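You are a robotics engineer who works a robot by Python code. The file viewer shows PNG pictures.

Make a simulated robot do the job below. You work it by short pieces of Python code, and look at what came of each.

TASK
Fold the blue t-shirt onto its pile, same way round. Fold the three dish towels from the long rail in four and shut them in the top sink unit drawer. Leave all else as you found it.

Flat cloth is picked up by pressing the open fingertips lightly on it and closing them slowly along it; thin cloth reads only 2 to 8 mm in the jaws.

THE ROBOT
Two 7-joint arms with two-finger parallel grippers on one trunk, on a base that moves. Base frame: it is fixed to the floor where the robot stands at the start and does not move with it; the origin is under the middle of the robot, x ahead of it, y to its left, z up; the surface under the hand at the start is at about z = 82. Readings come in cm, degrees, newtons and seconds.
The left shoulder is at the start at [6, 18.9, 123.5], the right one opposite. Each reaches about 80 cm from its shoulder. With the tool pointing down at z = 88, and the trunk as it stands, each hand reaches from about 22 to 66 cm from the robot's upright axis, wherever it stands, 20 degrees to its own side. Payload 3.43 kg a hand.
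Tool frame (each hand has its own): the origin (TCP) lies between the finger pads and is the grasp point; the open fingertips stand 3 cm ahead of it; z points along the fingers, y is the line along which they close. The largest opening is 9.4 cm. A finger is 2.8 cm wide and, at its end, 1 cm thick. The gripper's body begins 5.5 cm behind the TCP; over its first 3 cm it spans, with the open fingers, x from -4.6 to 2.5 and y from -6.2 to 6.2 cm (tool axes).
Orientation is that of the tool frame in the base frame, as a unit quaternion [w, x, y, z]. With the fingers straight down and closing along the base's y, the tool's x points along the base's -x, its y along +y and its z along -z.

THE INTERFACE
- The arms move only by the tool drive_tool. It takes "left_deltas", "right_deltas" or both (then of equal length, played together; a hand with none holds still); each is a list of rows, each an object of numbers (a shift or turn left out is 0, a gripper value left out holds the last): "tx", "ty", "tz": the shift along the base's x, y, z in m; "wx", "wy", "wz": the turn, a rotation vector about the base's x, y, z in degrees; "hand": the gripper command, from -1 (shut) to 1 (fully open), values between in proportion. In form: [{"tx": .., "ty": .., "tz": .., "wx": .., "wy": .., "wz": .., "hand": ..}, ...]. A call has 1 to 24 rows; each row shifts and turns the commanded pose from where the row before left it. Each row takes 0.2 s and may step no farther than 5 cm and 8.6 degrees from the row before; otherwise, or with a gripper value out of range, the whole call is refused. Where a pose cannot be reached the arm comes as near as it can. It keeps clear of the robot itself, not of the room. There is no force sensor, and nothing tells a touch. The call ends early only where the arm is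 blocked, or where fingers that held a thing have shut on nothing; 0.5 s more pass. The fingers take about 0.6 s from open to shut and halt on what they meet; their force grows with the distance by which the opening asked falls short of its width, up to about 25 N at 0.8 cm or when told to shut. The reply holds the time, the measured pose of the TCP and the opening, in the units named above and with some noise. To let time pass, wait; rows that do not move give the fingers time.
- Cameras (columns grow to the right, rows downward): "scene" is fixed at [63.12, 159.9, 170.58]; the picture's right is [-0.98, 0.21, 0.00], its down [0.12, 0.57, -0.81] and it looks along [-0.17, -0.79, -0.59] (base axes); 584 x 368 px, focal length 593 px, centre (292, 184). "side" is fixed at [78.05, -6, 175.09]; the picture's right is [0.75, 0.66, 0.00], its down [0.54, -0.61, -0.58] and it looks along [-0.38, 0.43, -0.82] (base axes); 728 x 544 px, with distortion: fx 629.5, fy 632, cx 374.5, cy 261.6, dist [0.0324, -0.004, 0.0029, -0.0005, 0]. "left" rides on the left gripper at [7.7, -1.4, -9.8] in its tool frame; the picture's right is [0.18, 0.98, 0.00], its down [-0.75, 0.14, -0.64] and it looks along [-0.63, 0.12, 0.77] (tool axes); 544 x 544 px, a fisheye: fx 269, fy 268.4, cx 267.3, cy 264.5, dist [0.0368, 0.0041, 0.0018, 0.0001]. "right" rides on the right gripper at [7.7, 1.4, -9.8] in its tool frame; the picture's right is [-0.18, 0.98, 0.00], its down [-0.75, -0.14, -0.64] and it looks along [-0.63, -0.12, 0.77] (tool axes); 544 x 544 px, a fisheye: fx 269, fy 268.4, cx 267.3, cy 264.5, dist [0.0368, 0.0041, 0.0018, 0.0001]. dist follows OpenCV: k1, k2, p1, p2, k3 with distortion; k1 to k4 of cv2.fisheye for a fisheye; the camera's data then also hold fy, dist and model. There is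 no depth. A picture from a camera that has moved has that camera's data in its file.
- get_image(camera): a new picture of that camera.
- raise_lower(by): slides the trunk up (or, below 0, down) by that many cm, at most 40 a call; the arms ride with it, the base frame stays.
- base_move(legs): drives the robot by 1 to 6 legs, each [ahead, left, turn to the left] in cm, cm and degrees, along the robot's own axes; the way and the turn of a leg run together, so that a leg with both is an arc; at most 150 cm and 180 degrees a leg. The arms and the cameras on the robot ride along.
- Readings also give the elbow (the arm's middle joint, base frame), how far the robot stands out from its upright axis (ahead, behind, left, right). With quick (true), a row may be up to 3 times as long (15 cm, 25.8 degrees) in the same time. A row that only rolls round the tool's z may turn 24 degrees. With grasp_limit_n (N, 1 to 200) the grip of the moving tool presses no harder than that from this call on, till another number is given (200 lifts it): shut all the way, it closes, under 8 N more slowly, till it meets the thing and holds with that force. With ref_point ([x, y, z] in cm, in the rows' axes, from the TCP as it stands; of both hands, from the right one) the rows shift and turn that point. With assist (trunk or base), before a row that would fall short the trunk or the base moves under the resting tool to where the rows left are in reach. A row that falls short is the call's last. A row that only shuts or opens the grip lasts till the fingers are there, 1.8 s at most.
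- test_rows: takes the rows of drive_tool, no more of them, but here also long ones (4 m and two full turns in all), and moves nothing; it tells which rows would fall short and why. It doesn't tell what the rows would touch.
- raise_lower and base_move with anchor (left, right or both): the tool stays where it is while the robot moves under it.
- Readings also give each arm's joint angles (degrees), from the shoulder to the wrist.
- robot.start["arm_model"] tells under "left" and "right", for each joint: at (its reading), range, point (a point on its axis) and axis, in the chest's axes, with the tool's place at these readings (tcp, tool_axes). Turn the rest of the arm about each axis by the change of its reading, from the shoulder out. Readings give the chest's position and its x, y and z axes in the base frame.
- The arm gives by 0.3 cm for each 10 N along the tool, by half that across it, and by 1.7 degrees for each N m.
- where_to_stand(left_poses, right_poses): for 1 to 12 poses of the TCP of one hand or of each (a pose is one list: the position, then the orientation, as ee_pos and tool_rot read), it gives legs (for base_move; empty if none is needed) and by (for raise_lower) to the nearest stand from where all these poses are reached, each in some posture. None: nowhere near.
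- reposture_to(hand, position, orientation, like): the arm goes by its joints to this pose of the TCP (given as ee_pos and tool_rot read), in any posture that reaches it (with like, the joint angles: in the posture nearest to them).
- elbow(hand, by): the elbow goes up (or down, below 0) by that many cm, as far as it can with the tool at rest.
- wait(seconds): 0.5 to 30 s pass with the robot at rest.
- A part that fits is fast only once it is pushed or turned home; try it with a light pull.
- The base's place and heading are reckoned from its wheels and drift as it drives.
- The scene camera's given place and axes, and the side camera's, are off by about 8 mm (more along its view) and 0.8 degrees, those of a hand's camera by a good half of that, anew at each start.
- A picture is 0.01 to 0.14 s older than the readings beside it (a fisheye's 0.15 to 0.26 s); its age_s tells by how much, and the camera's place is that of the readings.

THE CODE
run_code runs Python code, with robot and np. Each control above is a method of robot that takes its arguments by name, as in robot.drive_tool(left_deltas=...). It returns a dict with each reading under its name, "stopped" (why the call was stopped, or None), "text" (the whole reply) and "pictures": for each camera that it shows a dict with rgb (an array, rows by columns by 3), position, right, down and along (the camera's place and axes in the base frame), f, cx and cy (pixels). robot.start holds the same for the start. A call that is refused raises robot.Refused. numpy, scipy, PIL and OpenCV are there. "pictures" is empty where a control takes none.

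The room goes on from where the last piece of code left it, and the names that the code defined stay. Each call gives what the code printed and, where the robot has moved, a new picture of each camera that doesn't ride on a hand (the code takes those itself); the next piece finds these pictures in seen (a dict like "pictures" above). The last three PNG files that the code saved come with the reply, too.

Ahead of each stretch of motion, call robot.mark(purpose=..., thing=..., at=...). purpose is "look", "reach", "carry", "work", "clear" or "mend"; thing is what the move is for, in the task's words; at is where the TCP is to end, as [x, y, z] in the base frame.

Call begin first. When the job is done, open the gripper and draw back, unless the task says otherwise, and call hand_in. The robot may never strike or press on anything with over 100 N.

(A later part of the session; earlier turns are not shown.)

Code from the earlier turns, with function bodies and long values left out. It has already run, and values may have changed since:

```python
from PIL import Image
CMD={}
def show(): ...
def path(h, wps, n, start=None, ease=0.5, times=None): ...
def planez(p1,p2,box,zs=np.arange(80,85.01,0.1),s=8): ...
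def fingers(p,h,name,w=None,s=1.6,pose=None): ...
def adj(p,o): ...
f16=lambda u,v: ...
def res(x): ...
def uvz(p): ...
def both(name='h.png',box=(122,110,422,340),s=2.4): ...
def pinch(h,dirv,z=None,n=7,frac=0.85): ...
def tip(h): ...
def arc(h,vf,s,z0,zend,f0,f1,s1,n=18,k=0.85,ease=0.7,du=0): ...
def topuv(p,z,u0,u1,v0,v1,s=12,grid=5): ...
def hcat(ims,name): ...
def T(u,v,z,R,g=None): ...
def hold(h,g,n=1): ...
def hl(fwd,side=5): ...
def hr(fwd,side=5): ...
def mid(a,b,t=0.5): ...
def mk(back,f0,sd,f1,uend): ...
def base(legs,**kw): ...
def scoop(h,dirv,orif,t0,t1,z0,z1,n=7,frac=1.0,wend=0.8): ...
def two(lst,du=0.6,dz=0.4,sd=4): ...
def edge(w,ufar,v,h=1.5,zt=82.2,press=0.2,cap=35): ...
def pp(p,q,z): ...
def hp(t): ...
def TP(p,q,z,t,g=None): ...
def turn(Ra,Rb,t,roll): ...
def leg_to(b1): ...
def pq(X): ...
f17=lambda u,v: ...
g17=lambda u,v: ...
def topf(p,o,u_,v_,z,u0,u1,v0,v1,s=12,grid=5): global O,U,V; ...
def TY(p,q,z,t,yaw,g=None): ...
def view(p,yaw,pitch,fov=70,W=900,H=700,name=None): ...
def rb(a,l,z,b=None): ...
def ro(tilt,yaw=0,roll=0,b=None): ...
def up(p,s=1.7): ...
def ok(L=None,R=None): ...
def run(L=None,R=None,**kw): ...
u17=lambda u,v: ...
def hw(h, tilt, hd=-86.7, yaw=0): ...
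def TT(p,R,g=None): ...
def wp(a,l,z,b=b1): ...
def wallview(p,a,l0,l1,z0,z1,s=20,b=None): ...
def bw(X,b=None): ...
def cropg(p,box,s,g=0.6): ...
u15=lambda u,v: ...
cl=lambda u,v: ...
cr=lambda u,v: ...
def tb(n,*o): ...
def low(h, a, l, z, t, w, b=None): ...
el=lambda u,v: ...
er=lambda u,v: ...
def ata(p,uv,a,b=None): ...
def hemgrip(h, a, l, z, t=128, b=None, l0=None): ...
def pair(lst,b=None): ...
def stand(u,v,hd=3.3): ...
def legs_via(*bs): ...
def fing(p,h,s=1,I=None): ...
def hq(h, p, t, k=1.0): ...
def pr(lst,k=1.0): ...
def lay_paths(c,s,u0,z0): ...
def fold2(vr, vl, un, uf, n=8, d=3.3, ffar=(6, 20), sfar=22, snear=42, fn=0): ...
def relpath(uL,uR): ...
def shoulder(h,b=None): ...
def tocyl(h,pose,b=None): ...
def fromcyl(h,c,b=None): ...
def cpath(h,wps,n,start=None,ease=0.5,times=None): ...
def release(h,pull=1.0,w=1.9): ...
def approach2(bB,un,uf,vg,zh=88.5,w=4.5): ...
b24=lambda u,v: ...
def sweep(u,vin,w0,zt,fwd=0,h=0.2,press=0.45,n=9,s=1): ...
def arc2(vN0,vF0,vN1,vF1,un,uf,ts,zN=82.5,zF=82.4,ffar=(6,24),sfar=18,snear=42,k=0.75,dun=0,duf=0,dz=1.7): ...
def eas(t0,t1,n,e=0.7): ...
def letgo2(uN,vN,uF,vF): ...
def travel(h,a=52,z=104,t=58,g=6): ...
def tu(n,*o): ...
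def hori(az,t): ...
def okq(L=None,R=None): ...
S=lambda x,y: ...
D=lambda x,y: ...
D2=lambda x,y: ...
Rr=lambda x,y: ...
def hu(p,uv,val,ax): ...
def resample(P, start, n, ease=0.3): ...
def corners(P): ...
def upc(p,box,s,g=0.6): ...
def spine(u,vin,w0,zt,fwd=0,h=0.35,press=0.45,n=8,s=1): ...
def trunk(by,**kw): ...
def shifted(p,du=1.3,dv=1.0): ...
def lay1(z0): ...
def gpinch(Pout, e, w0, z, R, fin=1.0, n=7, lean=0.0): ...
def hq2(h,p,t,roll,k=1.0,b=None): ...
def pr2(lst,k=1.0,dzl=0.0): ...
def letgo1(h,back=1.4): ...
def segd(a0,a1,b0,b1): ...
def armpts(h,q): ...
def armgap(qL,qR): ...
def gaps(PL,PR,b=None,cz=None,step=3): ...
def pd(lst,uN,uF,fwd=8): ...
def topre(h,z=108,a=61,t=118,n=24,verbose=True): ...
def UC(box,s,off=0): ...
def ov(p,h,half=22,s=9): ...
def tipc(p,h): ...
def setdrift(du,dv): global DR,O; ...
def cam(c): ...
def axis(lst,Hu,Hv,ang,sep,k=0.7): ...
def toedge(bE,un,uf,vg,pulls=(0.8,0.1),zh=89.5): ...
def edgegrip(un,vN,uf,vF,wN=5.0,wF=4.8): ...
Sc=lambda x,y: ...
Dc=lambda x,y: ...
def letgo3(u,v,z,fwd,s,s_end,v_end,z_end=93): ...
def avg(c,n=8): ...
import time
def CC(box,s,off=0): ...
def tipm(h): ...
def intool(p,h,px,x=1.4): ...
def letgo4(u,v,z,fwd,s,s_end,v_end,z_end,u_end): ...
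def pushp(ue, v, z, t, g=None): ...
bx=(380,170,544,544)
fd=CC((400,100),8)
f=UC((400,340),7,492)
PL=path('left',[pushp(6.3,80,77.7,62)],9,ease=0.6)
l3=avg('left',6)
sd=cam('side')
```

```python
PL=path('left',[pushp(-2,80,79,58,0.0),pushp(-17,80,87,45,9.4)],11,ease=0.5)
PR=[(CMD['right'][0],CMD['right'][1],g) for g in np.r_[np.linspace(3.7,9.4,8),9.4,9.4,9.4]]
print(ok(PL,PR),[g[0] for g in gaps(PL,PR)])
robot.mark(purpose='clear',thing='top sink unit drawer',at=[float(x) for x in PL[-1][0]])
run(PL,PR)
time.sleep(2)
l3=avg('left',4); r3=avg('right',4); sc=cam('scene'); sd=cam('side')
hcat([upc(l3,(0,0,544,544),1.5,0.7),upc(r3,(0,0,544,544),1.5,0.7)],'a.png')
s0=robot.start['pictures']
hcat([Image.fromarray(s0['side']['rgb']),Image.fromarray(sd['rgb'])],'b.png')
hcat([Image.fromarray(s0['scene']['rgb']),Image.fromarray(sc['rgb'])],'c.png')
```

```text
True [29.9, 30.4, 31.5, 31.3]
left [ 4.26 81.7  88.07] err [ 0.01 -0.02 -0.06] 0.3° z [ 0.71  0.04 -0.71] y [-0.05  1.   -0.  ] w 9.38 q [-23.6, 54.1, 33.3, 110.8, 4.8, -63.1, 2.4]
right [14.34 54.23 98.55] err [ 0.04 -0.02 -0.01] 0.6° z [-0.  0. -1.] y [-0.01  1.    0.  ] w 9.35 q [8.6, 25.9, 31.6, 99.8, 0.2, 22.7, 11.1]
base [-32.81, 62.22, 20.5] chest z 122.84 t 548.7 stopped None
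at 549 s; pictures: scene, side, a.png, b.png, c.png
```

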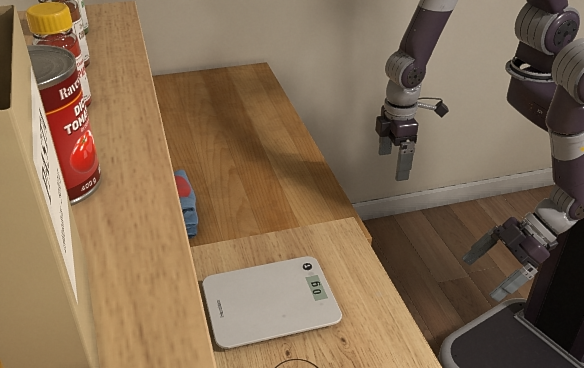

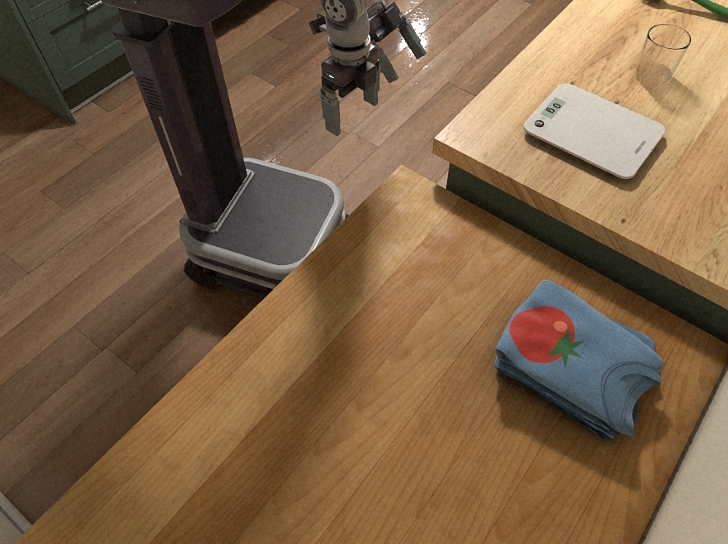

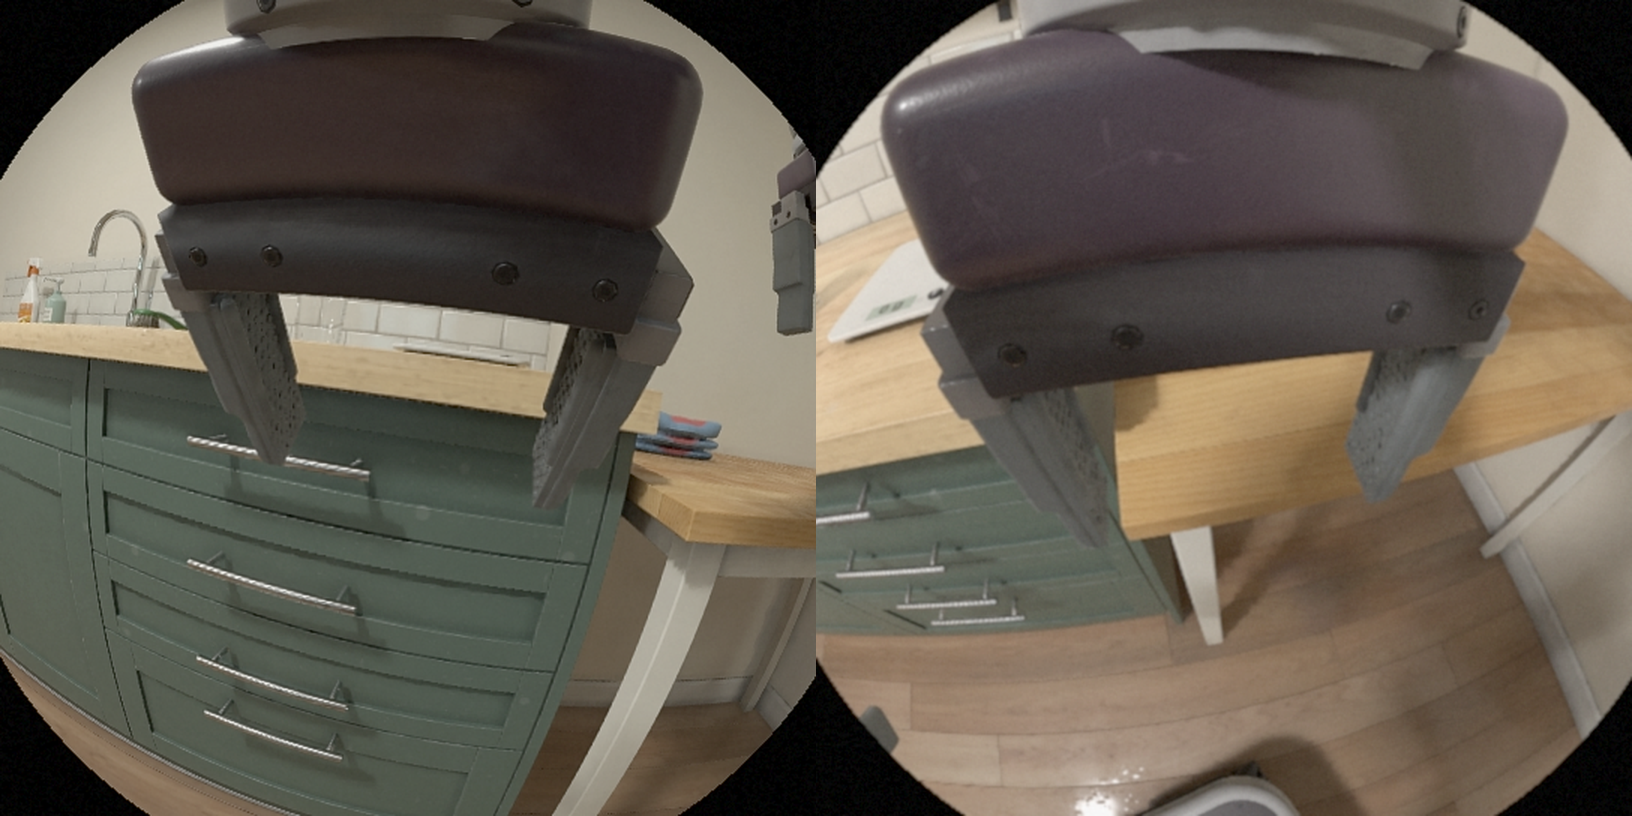

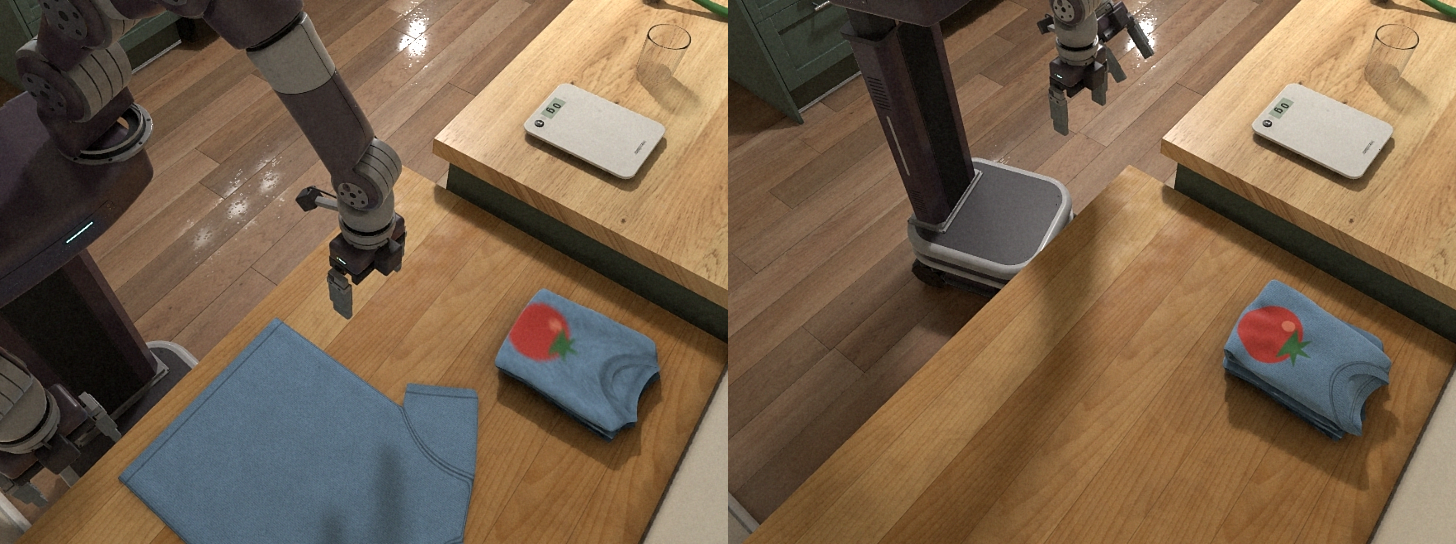

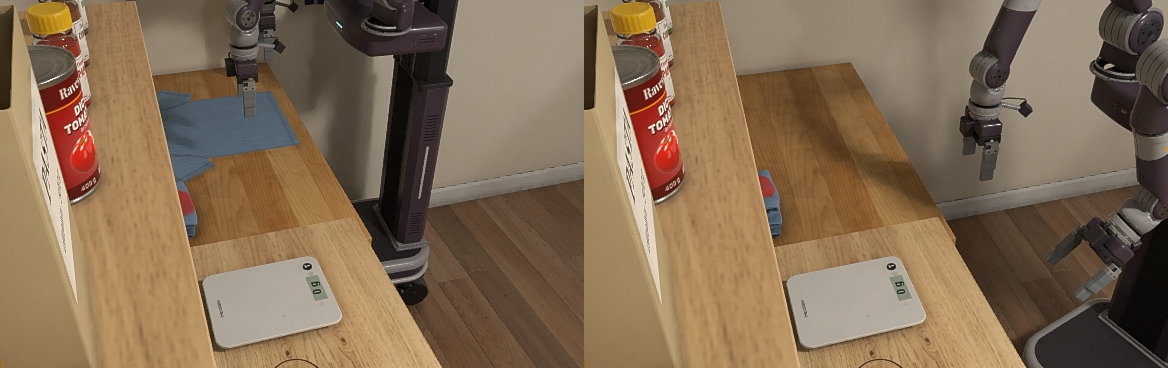

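Request:
hand_in()

```text
Handed in.
```

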